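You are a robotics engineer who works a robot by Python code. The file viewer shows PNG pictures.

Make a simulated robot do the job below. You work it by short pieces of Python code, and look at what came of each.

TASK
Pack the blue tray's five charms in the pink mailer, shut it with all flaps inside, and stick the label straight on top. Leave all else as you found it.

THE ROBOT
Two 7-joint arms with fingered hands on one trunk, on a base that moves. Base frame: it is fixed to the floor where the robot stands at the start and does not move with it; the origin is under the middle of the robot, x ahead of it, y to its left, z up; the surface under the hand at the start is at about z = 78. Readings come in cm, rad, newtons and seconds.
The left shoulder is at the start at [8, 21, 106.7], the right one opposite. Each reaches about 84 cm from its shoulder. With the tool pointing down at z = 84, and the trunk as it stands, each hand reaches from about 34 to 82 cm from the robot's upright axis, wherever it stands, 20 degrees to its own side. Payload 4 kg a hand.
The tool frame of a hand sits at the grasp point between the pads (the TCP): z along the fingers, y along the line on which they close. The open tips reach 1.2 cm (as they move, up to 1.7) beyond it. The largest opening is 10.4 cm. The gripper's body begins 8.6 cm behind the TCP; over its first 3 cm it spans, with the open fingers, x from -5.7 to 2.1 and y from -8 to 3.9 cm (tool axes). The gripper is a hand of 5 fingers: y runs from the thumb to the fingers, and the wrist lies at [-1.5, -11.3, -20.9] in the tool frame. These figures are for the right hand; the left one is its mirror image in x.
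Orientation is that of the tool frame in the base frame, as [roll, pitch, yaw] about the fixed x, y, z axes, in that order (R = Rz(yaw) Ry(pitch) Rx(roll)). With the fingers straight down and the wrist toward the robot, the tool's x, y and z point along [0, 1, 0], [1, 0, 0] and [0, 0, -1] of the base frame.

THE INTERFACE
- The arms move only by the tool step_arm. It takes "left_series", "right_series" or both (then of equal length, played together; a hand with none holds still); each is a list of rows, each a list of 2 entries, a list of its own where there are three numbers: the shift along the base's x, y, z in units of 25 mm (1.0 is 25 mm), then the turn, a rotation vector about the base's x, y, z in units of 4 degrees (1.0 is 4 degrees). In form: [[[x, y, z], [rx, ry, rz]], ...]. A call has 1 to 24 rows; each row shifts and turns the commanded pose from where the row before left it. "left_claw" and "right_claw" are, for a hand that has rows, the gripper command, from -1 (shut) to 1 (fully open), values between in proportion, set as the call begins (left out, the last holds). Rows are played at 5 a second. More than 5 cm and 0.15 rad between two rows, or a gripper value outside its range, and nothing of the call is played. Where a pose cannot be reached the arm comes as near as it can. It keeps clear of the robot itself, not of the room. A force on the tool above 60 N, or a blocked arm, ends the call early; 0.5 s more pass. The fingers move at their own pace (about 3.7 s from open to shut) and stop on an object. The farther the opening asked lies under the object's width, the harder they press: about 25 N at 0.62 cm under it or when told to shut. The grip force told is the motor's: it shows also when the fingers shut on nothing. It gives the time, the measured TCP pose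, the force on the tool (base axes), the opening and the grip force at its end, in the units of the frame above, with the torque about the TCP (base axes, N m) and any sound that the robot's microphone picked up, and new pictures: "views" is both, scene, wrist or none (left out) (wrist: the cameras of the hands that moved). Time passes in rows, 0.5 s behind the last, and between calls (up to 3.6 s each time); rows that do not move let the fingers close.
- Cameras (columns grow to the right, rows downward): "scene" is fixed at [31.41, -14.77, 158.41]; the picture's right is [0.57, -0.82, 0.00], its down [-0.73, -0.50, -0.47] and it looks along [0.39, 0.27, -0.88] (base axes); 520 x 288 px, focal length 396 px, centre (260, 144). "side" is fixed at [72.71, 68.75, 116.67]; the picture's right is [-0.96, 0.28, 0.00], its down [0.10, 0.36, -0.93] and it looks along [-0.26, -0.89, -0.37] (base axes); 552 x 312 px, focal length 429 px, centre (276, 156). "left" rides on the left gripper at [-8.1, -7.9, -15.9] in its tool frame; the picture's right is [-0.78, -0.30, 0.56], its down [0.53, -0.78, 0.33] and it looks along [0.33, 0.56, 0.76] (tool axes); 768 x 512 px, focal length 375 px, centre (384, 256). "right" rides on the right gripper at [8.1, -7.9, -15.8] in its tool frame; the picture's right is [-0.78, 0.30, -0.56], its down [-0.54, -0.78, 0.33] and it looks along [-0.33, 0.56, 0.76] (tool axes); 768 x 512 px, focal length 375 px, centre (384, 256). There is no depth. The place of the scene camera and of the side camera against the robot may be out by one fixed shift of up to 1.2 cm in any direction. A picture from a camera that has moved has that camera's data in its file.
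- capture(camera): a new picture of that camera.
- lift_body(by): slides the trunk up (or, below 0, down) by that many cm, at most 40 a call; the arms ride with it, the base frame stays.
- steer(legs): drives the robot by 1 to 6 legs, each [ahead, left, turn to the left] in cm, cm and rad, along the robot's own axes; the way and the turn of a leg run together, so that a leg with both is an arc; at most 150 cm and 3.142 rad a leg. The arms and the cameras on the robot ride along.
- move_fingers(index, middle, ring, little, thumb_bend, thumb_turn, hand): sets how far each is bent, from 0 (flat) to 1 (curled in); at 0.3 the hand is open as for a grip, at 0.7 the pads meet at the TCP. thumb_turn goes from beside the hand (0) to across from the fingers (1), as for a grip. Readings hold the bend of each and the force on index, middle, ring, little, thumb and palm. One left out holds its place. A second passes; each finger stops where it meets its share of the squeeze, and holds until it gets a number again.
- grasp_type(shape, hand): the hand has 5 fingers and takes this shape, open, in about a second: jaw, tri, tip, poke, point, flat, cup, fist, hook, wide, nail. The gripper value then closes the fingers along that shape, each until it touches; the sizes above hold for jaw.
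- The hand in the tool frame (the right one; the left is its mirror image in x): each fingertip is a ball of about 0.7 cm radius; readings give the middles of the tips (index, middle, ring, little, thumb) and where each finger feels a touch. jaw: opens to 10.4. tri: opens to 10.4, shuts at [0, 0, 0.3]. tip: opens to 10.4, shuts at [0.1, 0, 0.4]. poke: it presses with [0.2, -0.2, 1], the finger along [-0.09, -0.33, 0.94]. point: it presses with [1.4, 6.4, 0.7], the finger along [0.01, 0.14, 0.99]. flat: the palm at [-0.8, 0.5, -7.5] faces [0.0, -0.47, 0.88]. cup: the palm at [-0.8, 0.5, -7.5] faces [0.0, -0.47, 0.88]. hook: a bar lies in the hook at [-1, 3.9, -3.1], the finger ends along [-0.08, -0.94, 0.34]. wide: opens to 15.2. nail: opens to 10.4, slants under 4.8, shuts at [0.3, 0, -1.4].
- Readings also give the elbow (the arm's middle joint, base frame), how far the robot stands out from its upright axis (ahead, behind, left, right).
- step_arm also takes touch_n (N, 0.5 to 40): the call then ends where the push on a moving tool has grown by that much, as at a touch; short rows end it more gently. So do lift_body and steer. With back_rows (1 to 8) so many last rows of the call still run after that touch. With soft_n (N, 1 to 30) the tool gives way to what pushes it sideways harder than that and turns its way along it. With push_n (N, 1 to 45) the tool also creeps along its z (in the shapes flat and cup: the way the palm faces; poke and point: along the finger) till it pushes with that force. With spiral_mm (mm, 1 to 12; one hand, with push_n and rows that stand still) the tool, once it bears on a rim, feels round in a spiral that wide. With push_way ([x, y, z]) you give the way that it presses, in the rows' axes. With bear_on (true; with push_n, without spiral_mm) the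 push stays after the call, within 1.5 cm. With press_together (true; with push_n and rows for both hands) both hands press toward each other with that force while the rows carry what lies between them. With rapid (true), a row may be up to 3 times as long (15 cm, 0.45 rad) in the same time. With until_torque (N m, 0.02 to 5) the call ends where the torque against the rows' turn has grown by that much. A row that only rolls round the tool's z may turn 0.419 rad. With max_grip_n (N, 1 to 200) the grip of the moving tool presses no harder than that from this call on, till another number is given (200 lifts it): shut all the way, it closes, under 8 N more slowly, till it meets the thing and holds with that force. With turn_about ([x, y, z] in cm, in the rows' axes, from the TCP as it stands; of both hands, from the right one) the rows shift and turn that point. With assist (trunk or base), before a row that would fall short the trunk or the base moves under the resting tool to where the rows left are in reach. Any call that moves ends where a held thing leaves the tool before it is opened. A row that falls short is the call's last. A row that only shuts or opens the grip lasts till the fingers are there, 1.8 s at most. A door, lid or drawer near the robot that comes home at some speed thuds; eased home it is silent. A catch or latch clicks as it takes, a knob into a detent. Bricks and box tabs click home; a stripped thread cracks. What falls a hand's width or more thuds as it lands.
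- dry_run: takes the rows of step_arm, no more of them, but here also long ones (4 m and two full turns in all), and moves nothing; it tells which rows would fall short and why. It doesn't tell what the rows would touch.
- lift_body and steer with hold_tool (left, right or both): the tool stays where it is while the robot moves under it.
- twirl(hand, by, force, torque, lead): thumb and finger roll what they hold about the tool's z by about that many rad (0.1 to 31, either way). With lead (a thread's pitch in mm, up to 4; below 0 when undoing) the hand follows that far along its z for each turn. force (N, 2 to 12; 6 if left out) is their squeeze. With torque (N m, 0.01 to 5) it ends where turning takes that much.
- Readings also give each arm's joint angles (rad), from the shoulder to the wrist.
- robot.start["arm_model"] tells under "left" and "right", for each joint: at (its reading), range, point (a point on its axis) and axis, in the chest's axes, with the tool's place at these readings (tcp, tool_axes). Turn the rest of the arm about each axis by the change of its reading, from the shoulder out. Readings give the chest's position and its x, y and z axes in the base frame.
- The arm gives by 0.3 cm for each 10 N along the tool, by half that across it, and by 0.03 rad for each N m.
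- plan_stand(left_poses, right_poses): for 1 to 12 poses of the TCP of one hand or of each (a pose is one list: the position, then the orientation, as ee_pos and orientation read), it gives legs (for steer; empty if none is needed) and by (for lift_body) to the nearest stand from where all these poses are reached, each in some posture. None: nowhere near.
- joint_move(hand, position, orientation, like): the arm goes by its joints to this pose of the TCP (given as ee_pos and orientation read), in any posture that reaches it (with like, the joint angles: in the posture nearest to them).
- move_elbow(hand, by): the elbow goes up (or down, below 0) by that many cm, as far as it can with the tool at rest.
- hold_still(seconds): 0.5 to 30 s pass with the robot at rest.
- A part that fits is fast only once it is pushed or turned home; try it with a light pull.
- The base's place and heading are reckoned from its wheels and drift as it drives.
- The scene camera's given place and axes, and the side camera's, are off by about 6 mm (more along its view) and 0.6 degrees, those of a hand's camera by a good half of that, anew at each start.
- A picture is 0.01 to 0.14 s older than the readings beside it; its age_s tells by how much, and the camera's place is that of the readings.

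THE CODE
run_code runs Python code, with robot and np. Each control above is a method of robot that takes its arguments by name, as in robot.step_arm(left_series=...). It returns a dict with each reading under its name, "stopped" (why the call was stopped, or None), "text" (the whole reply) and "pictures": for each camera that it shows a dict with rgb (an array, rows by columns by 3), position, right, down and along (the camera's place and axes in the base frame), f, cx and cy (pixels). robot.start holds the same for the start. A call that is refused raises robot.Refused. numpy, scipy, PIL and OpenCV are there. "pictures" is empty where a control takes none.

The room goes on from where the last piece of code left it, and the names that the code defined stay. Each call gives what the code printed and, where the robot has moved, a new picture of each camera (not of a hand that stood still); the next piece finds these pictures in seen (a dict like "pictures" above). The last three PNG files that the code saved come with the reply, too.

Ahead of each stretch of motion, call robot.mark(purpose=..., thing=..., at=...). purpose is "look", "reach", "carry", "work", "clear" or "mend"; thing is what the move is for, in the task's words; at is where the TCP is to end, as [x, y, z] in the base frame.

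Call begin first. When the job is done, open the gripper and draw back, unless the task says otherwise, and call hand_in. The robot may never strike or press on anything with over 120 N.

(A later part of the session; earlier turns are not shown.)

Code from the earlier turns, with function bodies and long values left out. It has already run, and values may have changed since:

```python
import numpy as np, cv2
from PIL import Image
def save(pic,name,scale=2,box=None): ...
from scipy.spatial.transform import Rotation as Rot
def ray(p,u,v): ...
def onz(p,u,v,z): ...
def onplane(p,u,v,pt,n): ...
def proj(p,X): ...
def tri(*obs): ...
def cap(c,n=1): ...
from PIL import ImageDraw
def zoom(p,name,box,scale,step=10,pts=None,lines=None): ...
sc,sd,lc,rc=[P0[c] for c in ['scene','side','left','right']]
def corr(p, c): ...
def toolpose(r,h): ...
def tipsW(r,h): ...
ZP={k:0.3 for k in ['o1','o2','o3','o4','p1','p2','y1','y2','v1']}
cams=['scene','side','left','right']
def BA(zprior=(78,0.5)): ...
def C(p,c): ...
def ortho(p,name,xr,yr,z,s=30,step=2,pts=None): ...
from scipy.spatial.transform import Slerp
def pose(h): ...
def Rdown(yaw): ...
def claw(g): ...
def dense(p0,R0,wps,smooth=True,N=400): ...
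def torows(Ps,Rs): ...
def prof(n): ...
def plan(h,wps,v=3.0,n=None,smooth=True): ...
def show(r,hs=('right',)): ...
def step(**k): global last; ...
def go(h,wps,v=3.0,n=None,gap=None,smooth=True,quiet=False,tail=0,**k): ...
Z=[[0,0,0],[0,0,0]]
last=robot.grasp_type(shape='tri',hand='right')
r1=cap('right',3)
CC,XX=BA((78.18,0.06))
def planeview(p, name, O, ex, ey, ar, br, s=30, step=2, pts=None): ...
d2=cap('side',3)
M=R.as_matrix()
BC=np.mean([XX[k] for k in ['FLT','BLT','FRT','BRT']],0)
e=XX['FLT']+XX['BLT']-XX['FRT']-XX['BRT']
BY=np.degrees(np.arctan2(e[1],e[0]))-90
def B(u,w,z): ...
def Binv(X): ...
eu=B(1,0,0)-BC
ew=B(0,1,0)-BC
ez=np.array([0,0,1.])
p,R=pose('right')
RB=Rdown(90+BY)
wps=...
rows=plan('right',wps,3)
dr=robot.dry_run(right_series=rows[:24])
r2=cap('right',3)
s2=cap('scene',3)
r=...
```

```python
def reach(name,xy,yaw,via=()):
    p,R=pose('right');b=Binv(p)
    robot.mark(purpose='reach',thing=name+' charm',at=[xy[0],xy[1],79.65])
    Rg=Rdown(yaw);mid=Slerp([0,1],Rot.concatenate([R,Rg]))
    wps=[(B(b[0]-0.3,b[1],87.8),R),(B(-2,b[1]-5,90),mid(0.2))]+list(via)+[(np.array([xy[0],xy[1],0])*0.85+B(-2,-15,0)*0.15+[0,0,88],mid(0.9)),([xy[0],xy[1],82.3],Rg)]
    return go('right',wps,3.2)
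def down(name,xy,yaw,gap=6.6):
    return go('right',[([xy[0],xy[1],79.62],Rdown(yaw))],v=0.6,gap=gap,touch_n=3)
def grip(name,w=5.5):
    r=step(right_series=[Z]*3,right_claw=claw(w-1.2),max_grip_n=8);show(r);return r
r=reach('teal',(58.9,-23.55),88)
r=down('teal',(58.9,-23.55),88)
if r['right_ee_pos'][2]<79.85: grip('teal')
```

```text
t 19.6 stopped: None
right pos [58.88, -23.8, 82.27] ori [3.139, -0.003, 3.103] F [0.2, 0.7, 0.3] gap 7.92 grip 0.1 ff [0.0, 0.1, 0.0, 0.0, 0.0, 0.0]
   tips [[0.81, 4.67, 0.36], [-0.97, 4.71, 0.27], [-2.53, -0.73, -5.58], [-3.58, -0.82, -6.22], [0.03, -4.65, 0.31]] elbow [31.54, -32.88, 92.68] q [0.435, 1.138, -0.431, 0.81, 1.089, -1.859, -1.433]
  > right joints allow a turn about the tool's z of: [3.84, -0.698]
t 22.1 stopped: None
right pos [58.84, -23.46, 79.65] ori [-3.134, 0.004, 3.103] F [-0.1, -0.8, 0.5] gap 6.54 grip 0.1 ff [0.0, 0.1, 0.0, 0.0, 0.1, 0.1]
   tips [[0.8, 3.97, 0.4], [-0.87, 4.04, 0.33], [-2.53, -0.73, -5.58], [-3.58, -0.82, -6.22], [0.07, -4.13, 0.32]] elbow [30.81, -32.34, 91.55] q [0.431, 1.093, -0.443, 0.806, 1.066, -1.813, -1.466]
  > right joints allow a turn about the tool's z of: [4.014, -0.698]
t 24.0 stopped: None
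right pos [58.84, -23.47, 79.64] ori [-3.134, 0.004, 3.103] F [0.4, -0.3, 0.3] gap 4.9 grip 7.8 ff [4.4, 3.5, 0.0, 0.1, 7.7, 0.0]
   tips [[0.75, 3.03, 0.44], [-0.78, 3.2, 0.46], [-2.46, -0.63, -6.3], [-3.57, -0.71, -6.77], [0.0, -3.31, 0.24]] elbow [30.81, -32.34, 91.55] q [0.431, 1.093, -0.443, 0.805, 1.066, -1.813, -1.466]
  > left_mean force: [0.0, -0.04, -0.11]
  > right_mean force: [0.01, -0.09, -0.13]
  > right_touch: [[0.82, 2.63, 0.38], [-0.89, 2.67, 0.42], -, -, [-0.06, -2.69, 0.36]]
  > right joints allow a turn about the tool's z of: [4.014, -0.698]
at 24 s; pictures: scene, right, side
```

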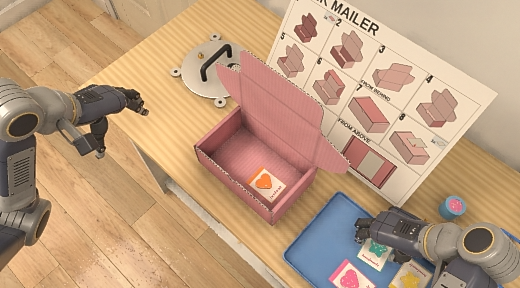

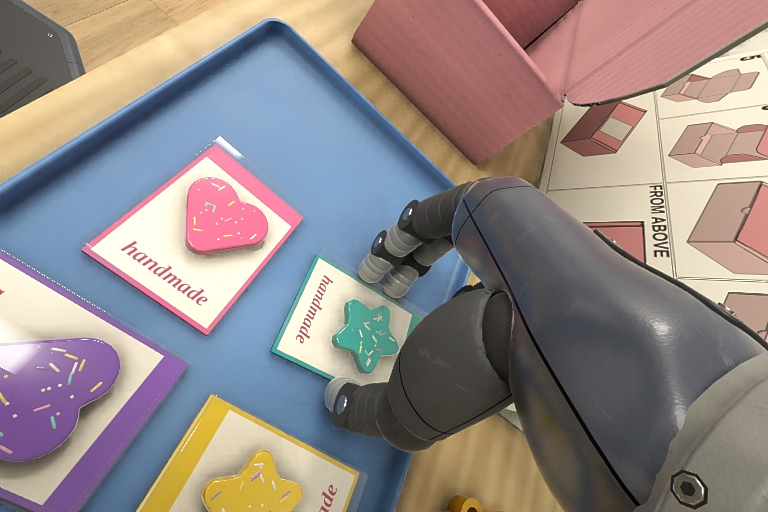

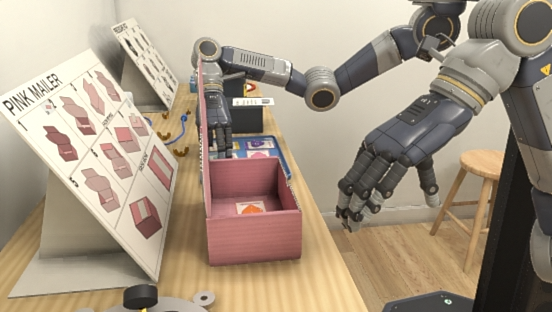

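```python
r3=cap('right',3);s3=cap('scene',3);d3=cap('side',6)
def carry(name,u,w,z,yaw=90):
    p,R=pose('right');b=Binv(p);Rg=Rdown(yaw+BY);mid=Slerp([0,1],Rot.concatenate([R,Rg]))
    robot.mark(purpose='carry',thing=name+' charm',at=B(u,w,z).tolist())
    u1=min(b[0],-1.2)
    wps=[(p+[0,0,2.8],R),(B(u1,-23.5,87.5),mid(0.3)),(B((u1-1.5)/2,-12,90),mid(0.8)),(B(u-0.4,w-1.5,88.6),Rg),(B(u,w,85.5),Rg),(B(u,w,z+1.2),Rg)]
    r=go('right',wps,3.2,quiet=True)
    if r['stopped']: return r
    return go('right',[(B(u,w,z),Rg)],v=0.6,touch_n=3)
def release(name,gap=6.0):
    robot.mark(purpose='clear',thing=name+' charm',at=last['right_ee_pos'])
    r=step(right_series=[Z]*1,right_claw=claw(gap));show(r)
r=carry('teal',-0.4,3.8,80.5)
if r['right_ee_pos'][2]<81: release('teal')
ortho(C(r3,'right'),'a.png',(40,68),(-42,-4),78.5,36)
ortho(C(s3,'scene'),'b.png',(40,68),(-42,-4),78.5,36)
zoom(d3,'c.png',(200,80,300,150),12,10)
```

```text
t 30.1 stopped: None
right pos [59.36, 9.76, 80.48] ori [-3.136, -0.001, 3.008] F [0.2, -0.6, -0.2] gap 4.94 grip 8.2 ff [3.7, 3.9, 0.1, 0.0, 7.6, 0.1]
   tips [[0.89, 3.03, 0.32], [-0.92, 3.21, 0.24], [-2.6, -0.46, -6.48], [-3.71, -0.53, -7.04], [0.07, -3.28, 0.33]] elbow [35.03, -18.67, 94.25] q [-0.143, 1.19, -0.668, 0.719, 1.112, -1.346, -0.869]
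  > right_touch: [[0.78, 2.62, 0.41], [-0.88, 2.72, 0.31], -, -, [-0.05, -2.84, 0.3]]
  > right joints allow a turn about the tool's z of: [2.443, -0.349]
t 31.4 stopped: None
right pos [59.35, 9.75, 80.49] ori [-3.136, -0.001, 3.008] F [0.0, -0.8, 0.2] gap 5.92 grip 0.0 ff [0.0, 0.5, 0.0, 0.0, 0.0, 0.0]
   tips [[0.87, 3.73, 0.44], [-0.9, 3.61, 0.41], [-2.48, -0.59, -6.08], [-3.65, -0.61, -6.59], [-0.05, -3.93, 0.22]] elbow [35.03, -18.67, 94.25] q [-0.143, 1.19, -0.668, 0.719, 1.112, -1.346, -0.869]
  > left_mean force: [-0.13, -0.21, -0.19]
  > right_mean force: [0.01, 0.17, -0.27]
  > right_touch: [-, [-0.91, 6.47, -3.63], -, -, -]
  > right joints allow a turn about the tool's z of: [2.443, -0.349]
at 31 s; pictures: scene, right, side, a.png, b.png, c.png
```

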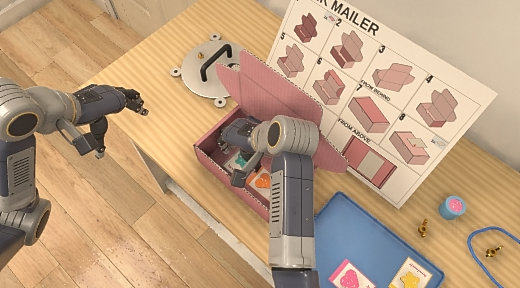

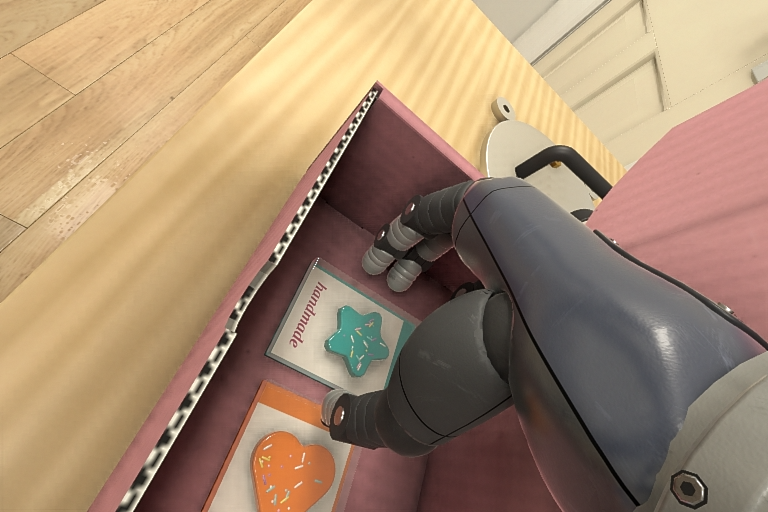

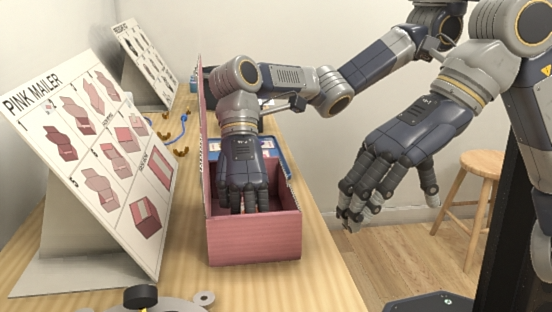

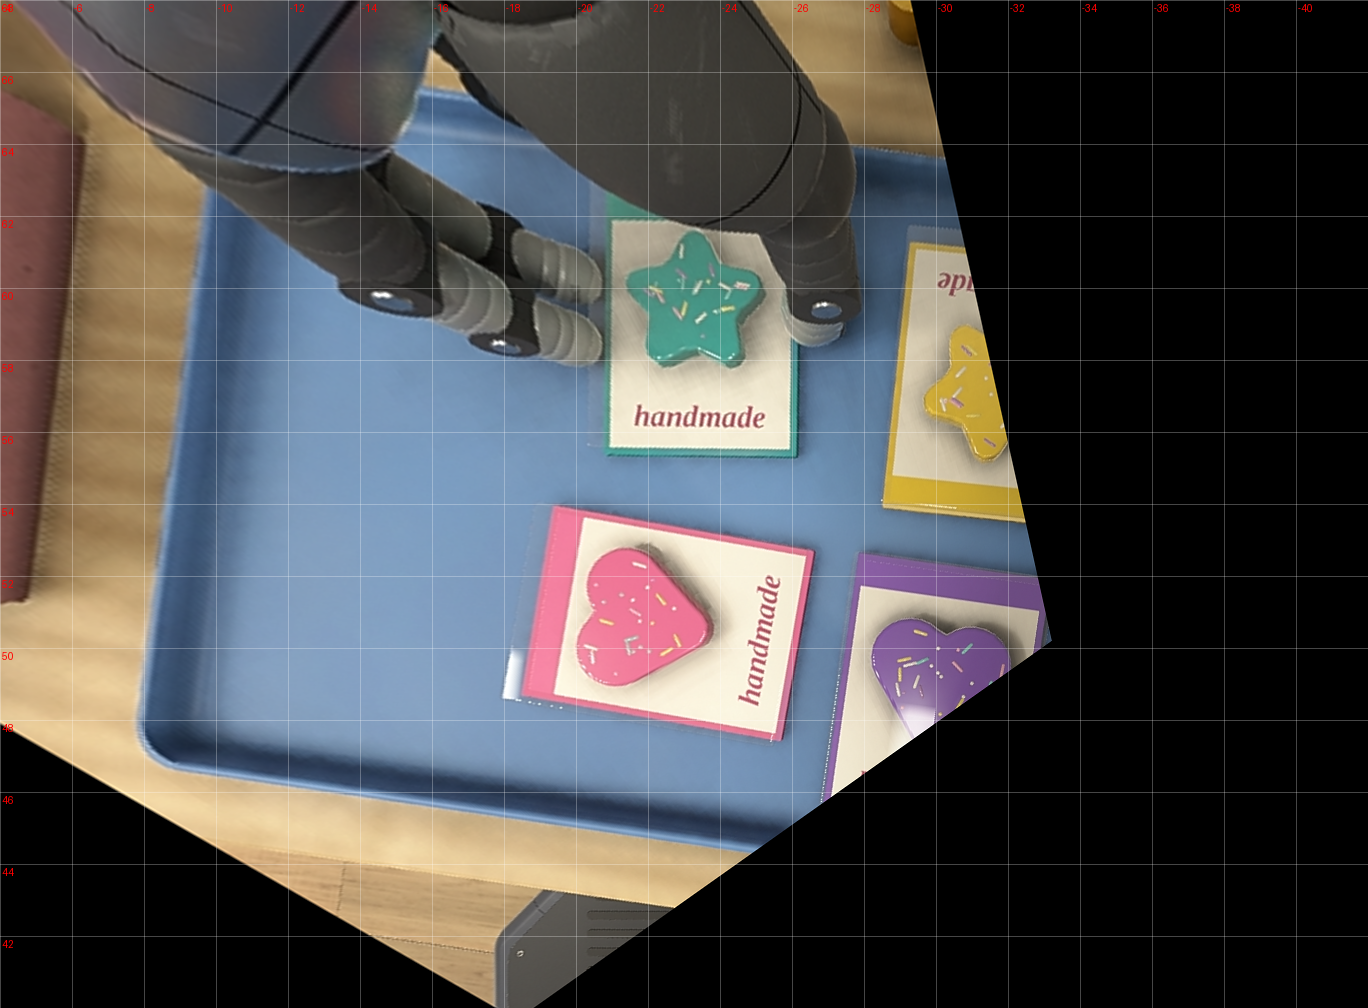

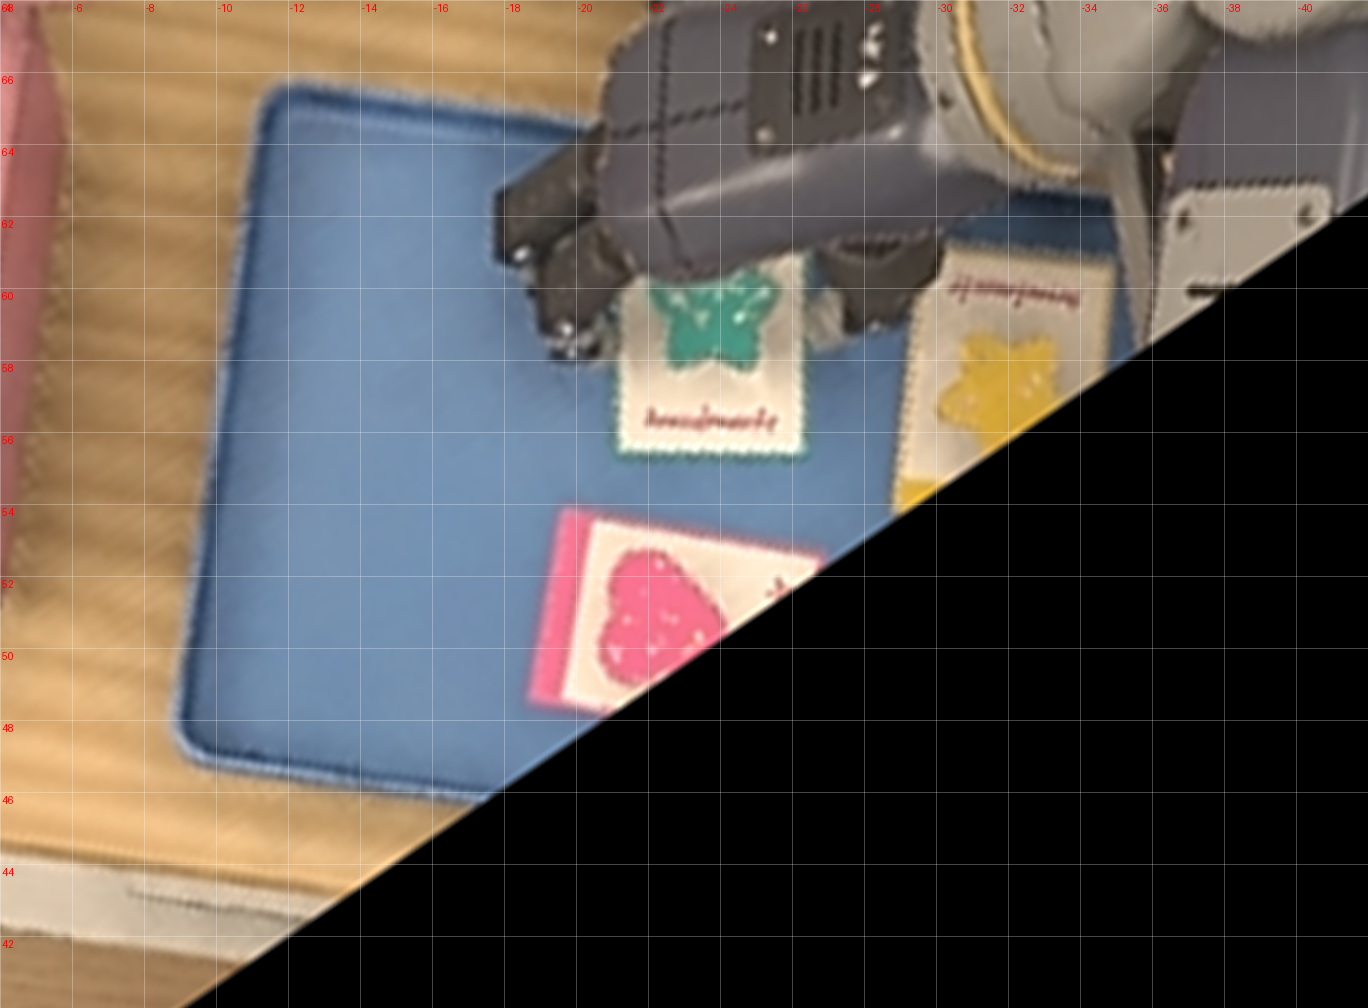

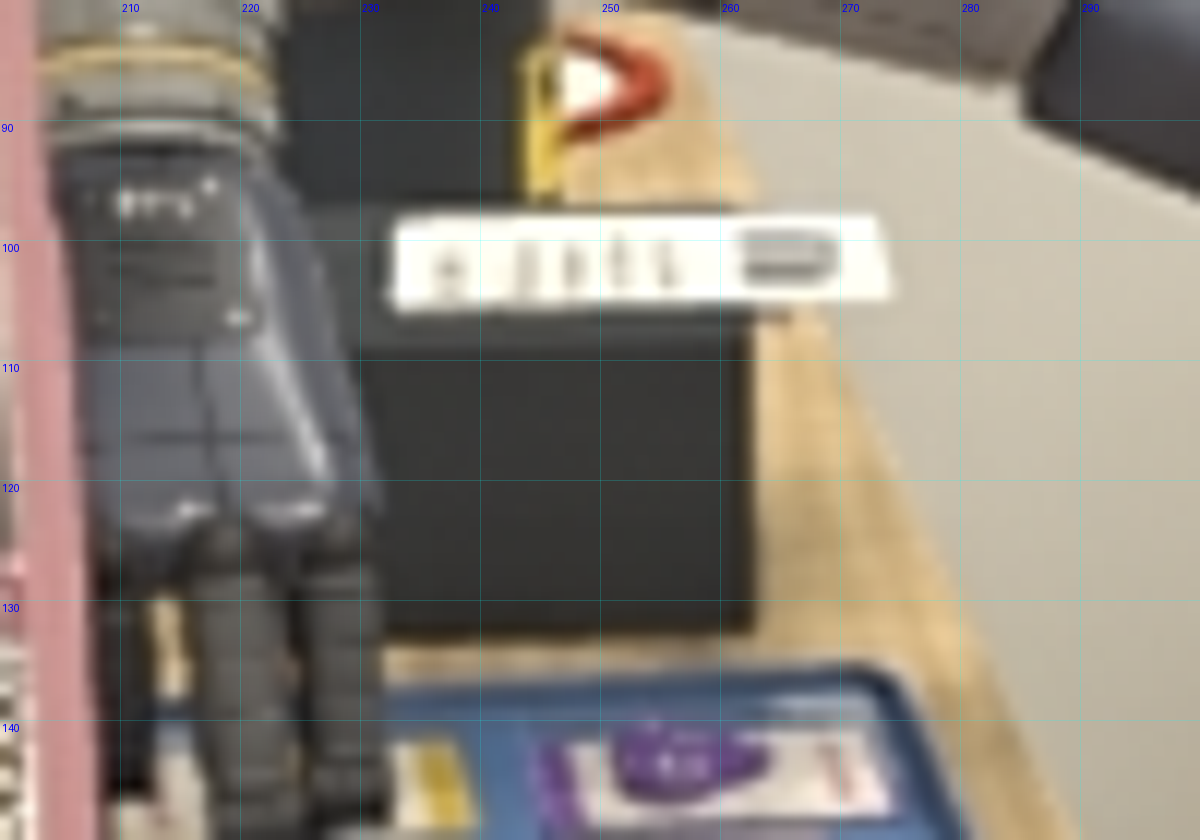

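```python
def reach(name,xy,yaw):
    p,R=pose('right');b=Binv(p)
    robot.mark(purpose='reach',thing=name+' charm',at=[xy[0],xy[1],79.65])
    Rg=Rdown(yaw);mid=Slerp([0,1],Rot.concatenate([R,Rg]))
    dw=-0.7 if b[1]>0 else 0
    wps=[(B(b[0]-0.1,b[1]+dw*0.3,b[2]+1.5),R),(B(b[0]-0.5,b[1]+2*dw,87.8),R),(B(-2.2,b[1]-6,90),mid(0.15)),(np.array([xy[0],xy[1],0])*0.85+B(-2,-15,0)*0.15+[0,0,88],mid(0.9)),([xy[0],xy[1],82.3],Rg)]
    return go('right',wps,3.2)
r=reach('pink',(50.62,-22.6),-10)
r=down('pink',(50.62,-22.6),-10)
if r['right_ee_pos'][2]<79.85: grip('pink')
```

```text
t 36.2 stopped: None
right pos [50.51, -22.54, 82.4] ori [-3.141, 0.002, 1.39] F [-1.0, -0.4, -0.4] gap 5.93 grip 0.2 ff [0.0, 0.0, 0.1, 0.0, 0.0, 0.0]
   tips [[0.87, 3.73, 0.44], [-0.98, 3.67, 0.43], [-2.49, -0.76, -5.47], [-3.71, -0.79, -6.19], [-0.01, -3.78, 0.31]] elbow [20.57, -32.46, 81.72] q [0.649, 0.646, -0.777, 1.922, 0.236, -1.758, 0.463]
  > right joints allow a turn about the tool's z of: [0.524, -3.665]
t 38.2 stopped: None
right pos [50.78, -22.56, 79.56] ori [3.141, 0.002, 1.39] F [0.0, 0.4, 0.3] gap 6.44 grip 0.1 ff [0.0, 0.7, 0.0, 0.1, 0.0, 0.0]
   tips [[0.88, 3.91, 0.41], [-0.89, 3.97, 0.36], [-2.49, -0.76, -5.47], [-3.71, -0.79, -6.19], [0.03, -4.06, 0.32]] elbow [18.53, -31.65, 80.49] q [0.679, 0.562, -0.808, 1.899, 0.183, -1.667, 0.433]
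  > right_touch: [-, [-1.36, 3.96, 1.11], -, -, -]
  > right joints allow a turn about the tool's z of: [0.698, -3.665]
t 39.3 stopped: None
right pos [50.79, -22.58, 79.56] ori [3.141, 0.002, 1.39] F [0.5, 0.4, 1.0] gap 4.96 grip 7.9 ff [4.1, 3.6, 0.0, 0.0, 8.5, 0.0]
   tips [[0.86, 3.23, 0.46], [-0.81, 3.31, 0.36], [-2.5, -0.66, -6.14], [-3.65, -0.83, -6.67], [-0.01, -3.26, 0.34]] elbow [18.53, -31.65, 80.49] q [0.679, 0.56, -0.808, 1.899, 0.183, -1.667, 0.433]
  > left_mean force: [0.07, 0.29, 0.02]
  > right_mean force: [-0.26, -0.16, 0.64]
  > right_touch: [[0.88, 2.83, 0.47], [-0.85, 2.84, 0.38], -, -, [0.07, -2.86, 0.47]]
  > right joints allow a turn about the tool's z of: [0.698, -3.665]
at 39 s; pictures: scene, right, side
```

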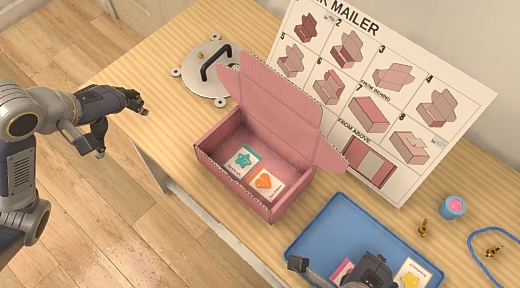

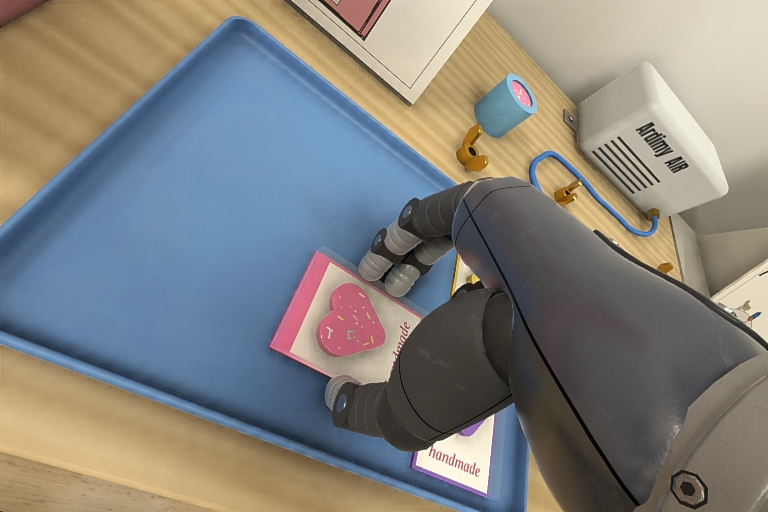

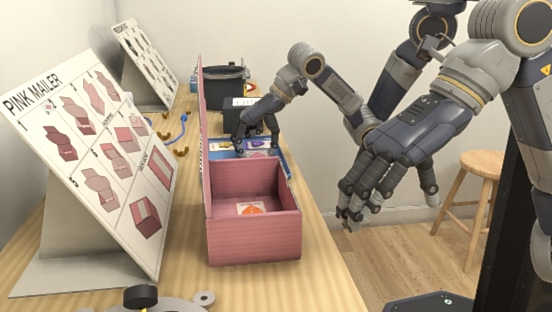

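```python
r=carry('pink',-0.4,3.1,80.7)
assert r['right_ee_pos'][2]<81.2
release('pink')
r=reach('purple',(48.5,-30.05),81.3)
r4=cap('right',2)
ortho(C(r4,'right'),'a.png',(36,64),(-48,-14),78.5,36,pts=tipsW(last,'right')[[0,1,4]])
```

```text
t 45.5 stopped: None
right pos [59.25, 8.8, 80.69] ori [3.14, -0.005, 3.007] F [0.6, -1.0, -1.2] gap 4.92 grip 8.4 ff [3.7, 3.2, 0.0, 0.0, 6.9, 0.1]
   tips [[0.78, 3.22, 0.38], [-0.81, 3.31, 0.36], [-2.55, -0.51, -6.55], [-3.69, -0.68, -6.99], [-0.01, -3.26, 0.34]] elbow [35.1, -19.03, 94.03] q [-0.112, 1.185, -0.689, 0.74, 1.14, -1.351, -0.876]
  > right_touch: [[0.84, 2.66, 0.38], [-0.94, 2.82, 0.44], -, -, [0.01, -2.63, 0.34]]
  > right joints allow a turn about the tool's z of: [2.443, -0.349]
t 46.8 stopped: None
right pos [59.25, 8.81, 80.73] ori [3.14, -0.005, 3.007] F [-0.7, -0.3, 0.0] gap 6.16 grip 0.0 ff [0.0, 0.0, 0.0, 0.0, 0.0, 0.0]
   tips [[0.97, 3.67, 0.37], [-0.95, 3.73, 0.36], [-2.47, -0.69, -5.92], [-3.63, -0.79, -6.4], [-0.02, -3.77, 0.28]] elbow [35.1, -19.03, 94.03] q [-0.112, 1.185, -0.689, 0.74, 1.14, -1.353, -0.876]
  > left_mean force: [0.07, -0.17, 0.06]
  > right_mean force: [-0.18, -0.23, -0.27]
  > right joints allow a turn about the tool's z of: [2.443, -0.349]
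t 51.2 stopped: None
right pos [48.44, -30.04, 82.38] ori [-3.141, 0.007, 2.989] F [0.0, 0.0, 0.5] gap 6.2 grip 0.0 ff [0.0, 0.0, 0.0, 0.1, 0.0, 0.0]
   tips [[0.97, 3.67, 0.37], [-0.95, 3.73, 0.36], [-2.51, -0.75, -5.66], [-3.72, -0.8, -6.15], [-0.02, -3.77, 0.28]] elbow [20.26, -43.61, 91.33] q [0.997, 1.063, -0.948, 1.319, 1.52, -1.768, -1.213]
  > right joints allow a turn about the tool's z of: [2.269, -1.92]
at 51 s; pictures: scene, right, side, a.png
```

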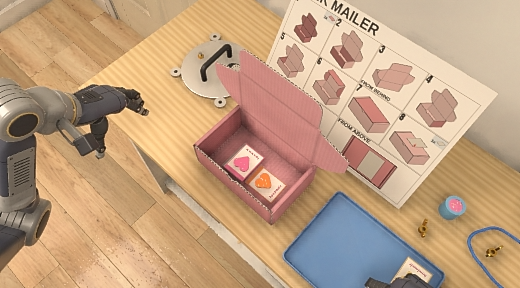

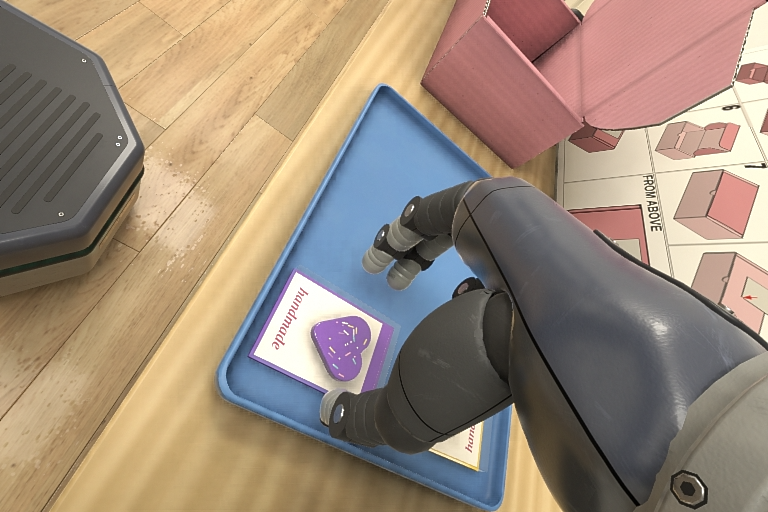

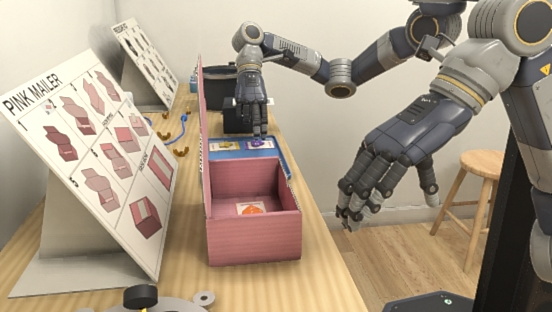

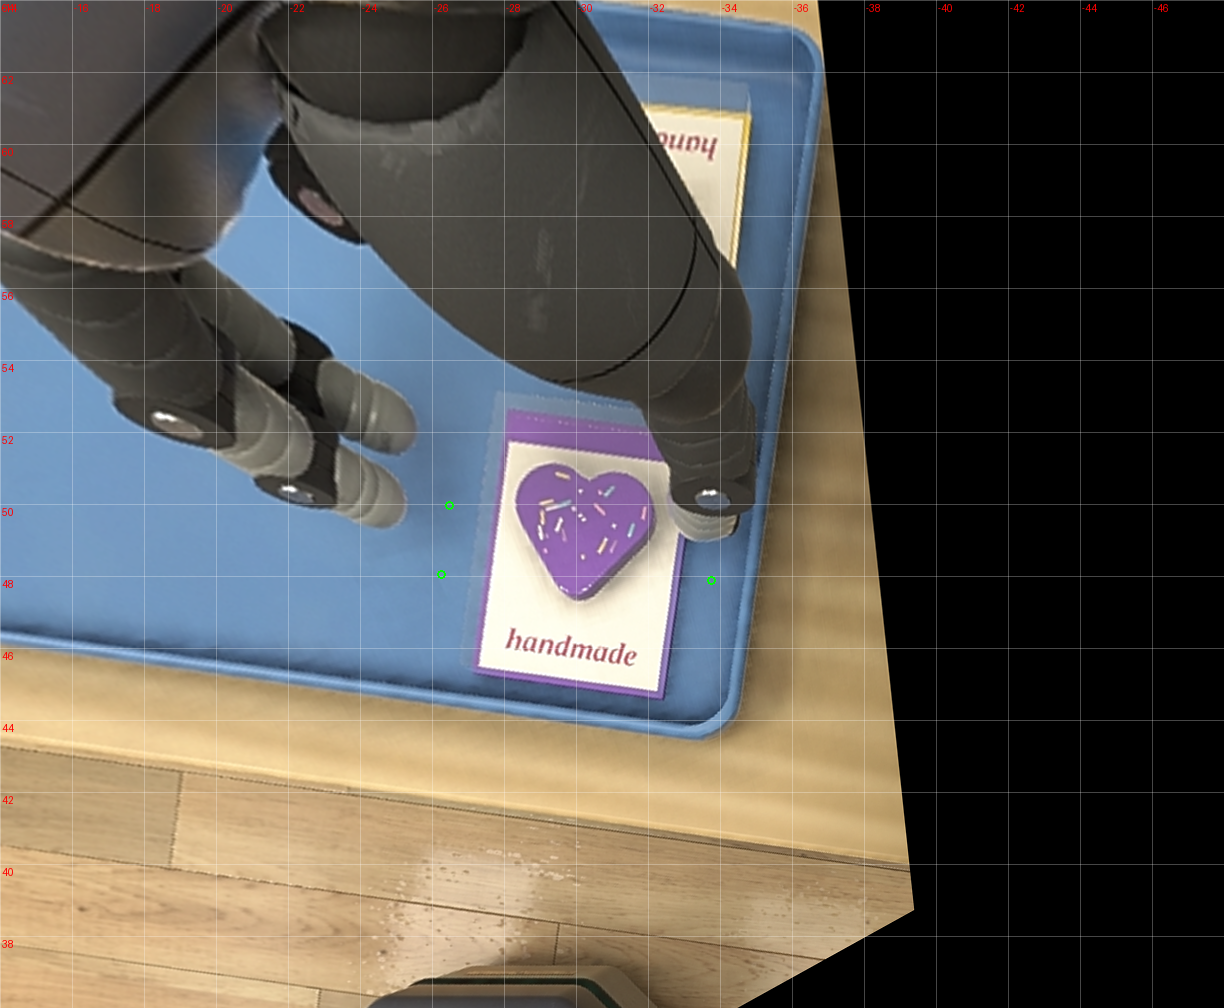

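```python
r=down('purple',(48.5,-30.0),81.3,gap=None)
assert r['right_ee_pos'][2]<79.85
r=grip('purple'); assert 4.6<r['right_finger_gap']<5.4
r=carry('purple',-0.4,-4.3,80.75)
assert r['right_ee_pos'][2]<81.2
release('purple')
r=reach('yellow',(57.2,-31.4),84.2)
r5=cap('right',2)
ortho(C(r5,'right'),'a.png',(40,66),(-48,-14),78.5,36,pts=tipsW(last,'right')[[0,1,4]])
```

```text
t 53.0 stopped: None
right pos [48.64, -30.05, 79.6] ori [-3.134, 0.0, 2.991] F [-0.2, 0.4, 1.8] gap 6.14 grip 0.1 ff [0.2, 1.2, 0.0, 0.0, 0.7, 0.0]
   tips [[0.97, 3.67, 0.37], [-0.95, 3.73, 0.36], [-2.51, -0.75, -5.66], [-3.72, -0.8, -6.15], [-0.02, -3.77, 0.28]] elbow [20.0, -42.81, 89.97] q [0.998, 1.016, -0.974, 1.3, 1.477, -1.74, -1.258]
  > right_touch: [-, [-1.22, 3.63, 1.18], -, -, [0.23, -4.62, 0.39]]
  > right joints allow a turn about the tool's z of: [2.443, -1.92]
t 54.8 stopped: None
right pos [48.61, -30.07, 79.59] ori [-3.136, -0.001, 2.991] F [-0.4, 0.6, 0.8] gap 4.91 grip 8.2 ff [4.6, 4.3, 0.0, 0.0, 7.3, 0.0]
   tips [[0.85, 3.25, 0.41], [-0.98, 3.13, 0.35], [-2.47, -0.67, -6.3], [-3.62, -0.85, -6.8], [-0.05, -3.34, 0.32]] elbow [20.0, -42.81, 89.97] q [0.998, 1.014, -0.972, 1.299, 1.477, -1.74, -1.258]
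  > left_mean force: [0.14, 0.2, 0.26]
  > right_mean force: [0.11, 0.29, 1.4]
  > right_touch: [[1.03, 2.83, 0.7], [-0.96, 2.62, 0.4], -, -, [0.03, -2.75, 0.28]]
  > right joints allow a turn about the tool's z of: [2.443, -1.92]
t 60.2 stopped: None
right pos [58.25, 1.75, 80.79] ori [3.141, 0.0, 2.998] F [0.5, 0.5, -0.2] gap 4.85 grip 8.0 ff [3.0, 4.1, 0.0, 0.0, 7.1, 0.0]
   tips [[0.8, 3.02, 0.43], [-0.98, 3.13, 0.35], [-2.52, -0.4, -6.48], [-3.69, -0.5, -6.98], [-0.01, -3.28, 0.31]] elbow [34.81, -27.33, 94.96] q [0.182, 1.189, -0.998, 0.969, 1.395, -1.326, -0.836]
  > right_touch: [[0.94, 2.59, 0.48], [-0.89, 2.6, 0.41], -, -, [0.07, -2.84, 0.29]]
  > right joints allow a turn about the tool's z of: [2.967, -0.698]
t 61.5 stopped: None
right pos [58.26, 1.76, 80.81] ori [-3.138, 0.003, 3.0] F [-0.9, 0.2, 0.7] gap 6.12 grip 0.1 ff [0.0, 0.0, 0.0, 0.1, 0.0, 0.1]
   tips [[0.89, 3.7, 0.4], [-0.94, 3.78, 0.37], [-2.51, -0.69, -5.75], [-3.63, -0.81, -6.44], [-0.01, -3.82, 0.3]] elbow [34.81, -27.33, 94.96] q [0.18, 1.192, -1.0, 0.969, 1.391, -1.328, -0.833]
  > left_mean force: [0.22, 0.04, -0.05]
  > right_mean force: [-0.03, -0.07, -0.03]
  > right joints allow a turn about the tool's z of: [2.967, -0.698]
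t 66.0 stopped: None
right pos [57.32, -31.47, 82.15] ori [3.137, -0.005, 3.045] F [0.0, 0.0, 0.0] gap 6.11 grip 0.0 ff [0.0, 0.0, 0.1, 0.0, 0.1, 0.1]
   tips [[0.89, 3.7, 0.4], [-0.94, 3.78, 0.37], [-2.52, -0.7, -5.63], [-3.7, -0.74, -6.17], [-0.01, -3.82, 0.3]] elbow [28.57, -40.85, 96.51] q [0.716, 1.265, -0.915, 0.754, 1.538, -1.737, -1.485]
  > right joints allow a turn about the tool's z of: [2.793, -0.524]
at 66 s; pictures: scene, right, side, a.png
```

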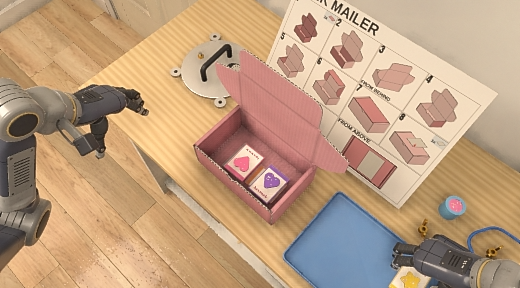

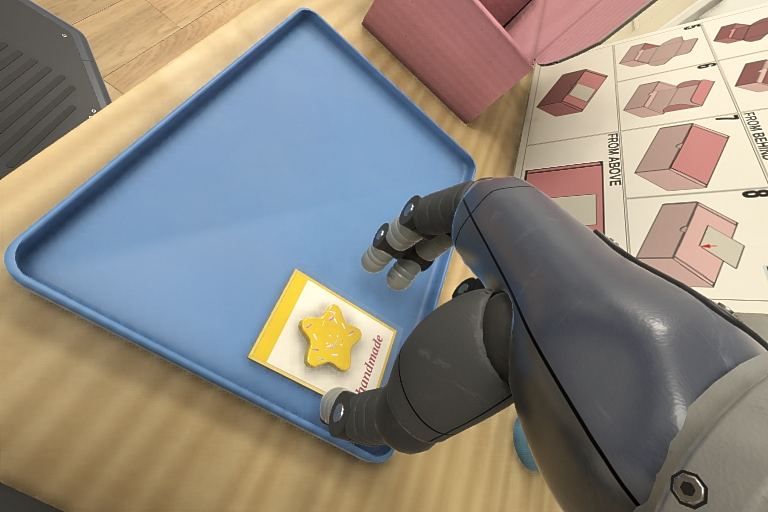

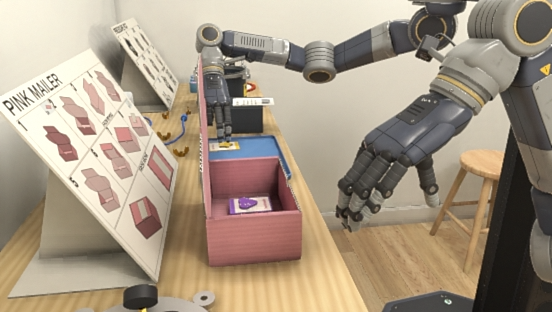

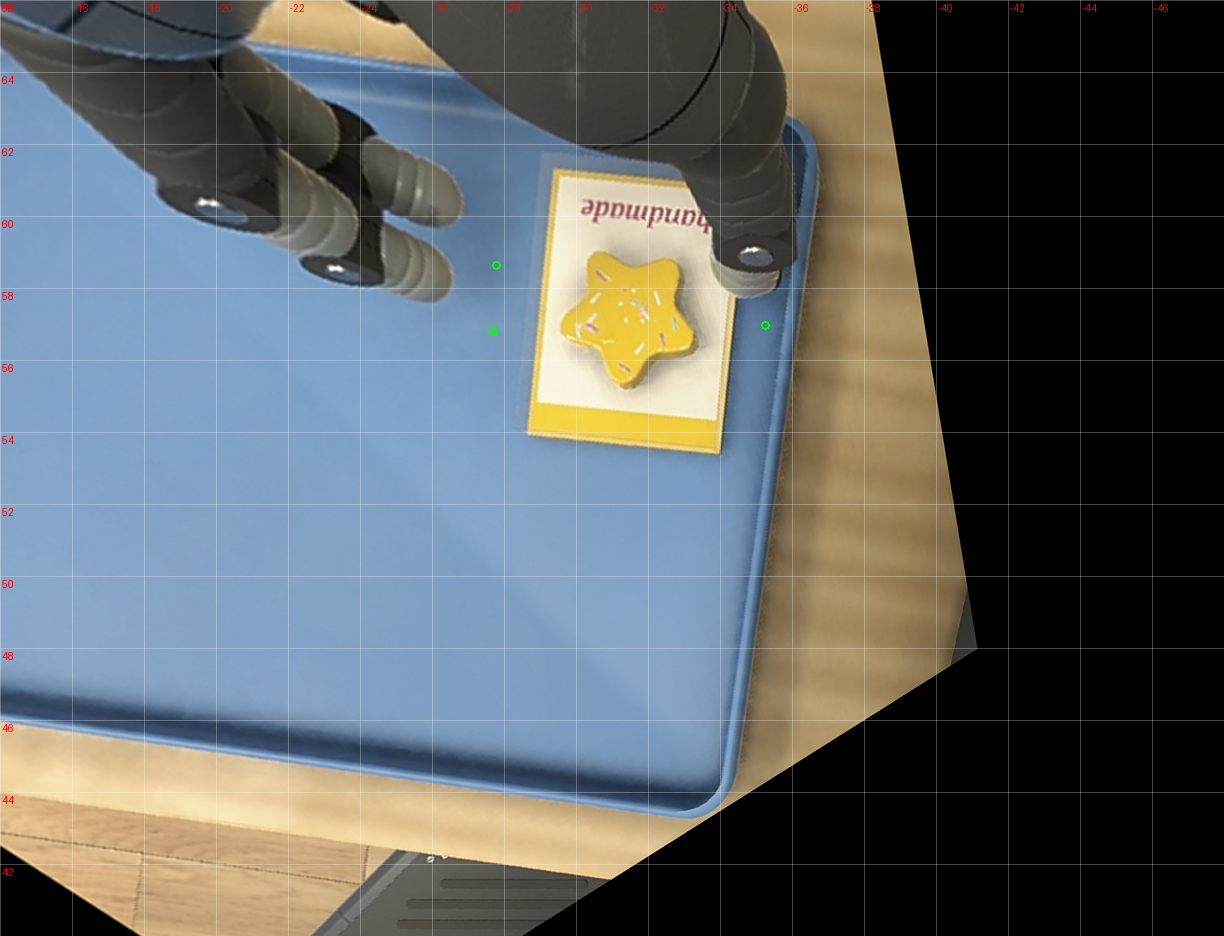

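```python
r=down('yellow',(57.2,-31.2),84.2,gap=None)
assert r['right_ee_pos'][2]<79.85
r=grip('yellow'); assert 4.6<r['right_finger_gap']<5.4
s6=cap('scene',4);d6=cap('side',4);l6=cap('left',3)
r=carry('yellow',-0.3,-0.6,81.7)
assert r['right_ee_pos'][2]<82.3
release('yellow')
```

```text
t 67.8 stopped: None
right pos [57.05, -31.08, 79.77] ori [-3.14, -0.002, 3.044] F [0.1, -0.9, -0.9] gap 6.1 grip 0.1 ff [0.0, 0.1, 0.1, 0.0, 0.0, 0.1]
   tips [[0.89, 3.7, 0.4], [-0.94, 3.78, 0.37], [-2.52, -0.7, -5.63], [-3.7, -0.74, -6.17], [-0.01, -3.82, 0.3]] elbow [27.63, -40.52, 94.88] q [0.721, 1.216, -0.925, 0.771, 1.51, -1.702, -1.503]
  > right joints allow a turn about the tool's z of: [4.189, -0.698]
t 69.5 stopped: None
right pos [57.07, -31.07, 79.78] ori [3.14, -0.001, 3.041] F [0.0, -0.1, 0.6] gap 4.8 grip 8.2 ff [3.8, 4.0, 0.0, 0.0, 7.7, 0.0]
   tips [[0.89, 3.07, 0.32], [-0.96, 3.15, 0.41], [-2.46, -0.7, -6.35], [-3.6, -0.74, -6.92], [0.04, -3.27, 0.34]] elbow [27.63, -40.52, 94.88] q [0.721, 1.218, -0.925, 0.771, 1.51, -1.702, -1.503]
  > left_mean force: [0.05, 0.1, 0.2]
  > right_mean force: [0.32, 0.04, 0.13]
  > right_touch: [[0.93, 2.55, 0.38], [-0.75, 2.57, 0.34], -, -, [-0.02, -2.83, 0.33]]
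  > right joints allow a turn about the tool's z of: [4.189, -0.698]
t 75.1 stopped: None
right pos [58.9, 5.39, 81.65] ori [-3.139, 0.001, 3.002] F [0.3, 0.0, 0.4] gap 4.79 grip 7.8 ff [3.8, 3.8, 0.0, 0.0, 7.6, 0.0]
   tips [[0.89, 3.07, 0.32], [-0.96, 3.15, 0.41], [-2.52, -0.46, -6.48], [-3.65, -0.59, -7.02], [0.05, -3.42, 0.3]] elbow [35.54, -24.39, 95.97] q [0.072, 1.241, -0.99, 0.867, 1.393, -1.3, -0.817]
  > right_touch: [[0.9, 2.66, 0.33], [-0.82, 2.57, 0.39], -, -, [0.01, -2.78, 0.26]]
  > right joints allow a turn about the tool's z of: [2.793, -0.524]
t 76.4 stopped: None
right pos [58.91, 5.39, 81.68] ori [-3.139, 0.001, 3.001] F [0.1, -0.1, 0.3] gap 6.07 grip 0.1 ff [0.0, 0.1, 0.1, 0.1, 0.0, 0.1]
   tips [[0.86, 3.6, 0.42], [-0.74, 3.73, 0.42], [-2.45, -0.73, -5.91], [-3.68, -0.79, -6.36], [0.1, -3.8, 0.36]] elbow [35.54, -24.39, 95.97] q [0.072, 1.241, -0.99, 0.869, 1.395, -1.3, -0.817]
  > left_mean force: [0.05, -0.31, -0.05]
  > right_mean force: [0.12, 0.03, 0.17]
  > right joints allow a turn about the tool's z of: [2.793, -0.524]
at 76 s; pictures: scene, right, side
```

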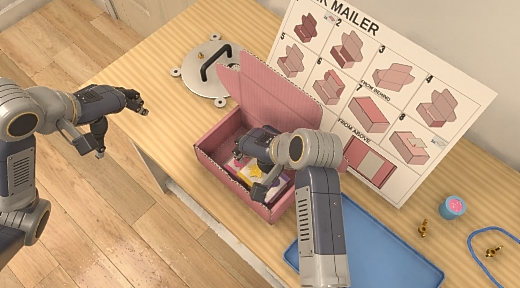

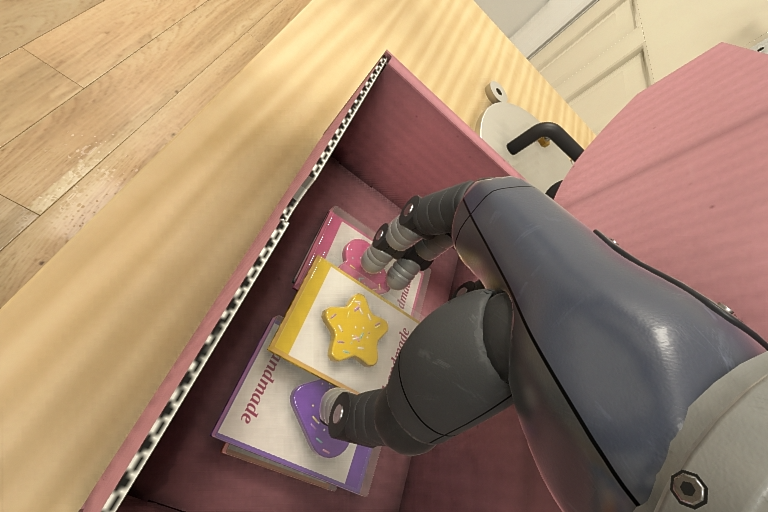

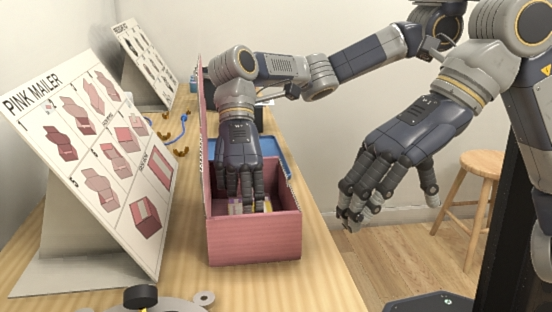

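```python
HU,HZ,LL,FL,CW=6.5,86.2,13.05,7.0,9.6
def LP(th,s,w,n):
    t=np.radians(th);return np.array([HU-s*np.cos(t)-n*np.sin(t),w,HZ+s*np.sin(t)-n*np.cos(t)])
SF=[(0,0),(1.3,0.45),(3.3,1.7),(4.5,2.8),(6,4.3),(7,5.7),(7,9.8),(0.6,12.3),(0,13.05)]
def wire(th=90,pl=0,pr=0,ps=0):
    L=[]
    for z in (78.25,86.0): L.append([(-6.68,-10.95,z),(-6.68,10.95,z),(6.68,10.95,z),(6.68,-10.95,z),(-6.68,-10.95,z)])
    for u in (-6.68,6.68):
        for w in (-10.95,10.95): L.append([(u,w,78.25),(u,w,86)])
    for w in (-9.9,9.9): L.append([(-6.4,w,86),(6.4,w,86)])
    L.append([LP(th,0,-CW,0),LP(th,LL,-CW,0),LP(th,LL,CW,0),LP(th,0,CW,0),LP(th,0,-CW,0)])
    for sg,ph in((1,pl),(-1,pr)):
        f=np.radians(ph);L.append([LP(th,s,sg*(CW+d*np.cos(f)),d*np.sin(f)) for d,s in SF])
    f=np.radians(ps);L.append([LP(th,LL+d*np.cos(f),w,d*np.sin(f)) for d,w in[(0,-9.4),(5.8,-9.2),(7,-8),(7,8),(5.8,9.2),(0,9.4)]])
    return [[B(*q) for q in l] for l in L]
def look(*a,hand=None,pics=None):
    s,d=pics or (cap('scene',3),cap('side',3));W=wire(*a)
    zoom(C(s,'scene'),'a.png',(160,30,380,250),5,0,lines=W);zoom(C(d,'side'),'b.png',(160,30,360,290),4.5,0,lines=W)
    if hand: zoom(C(cap(hand,2),hand),'c.png',(0,0,768,512),1.8,0,lines=W)
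look(90,0,0,0,pics=(s6,d6));zoom(C(l6,'left'),'c.png',(340,0,768,230),3.5,0,lines=wire())
```

```text
at 76 s; pictures: a.png, b.png, c.png
```

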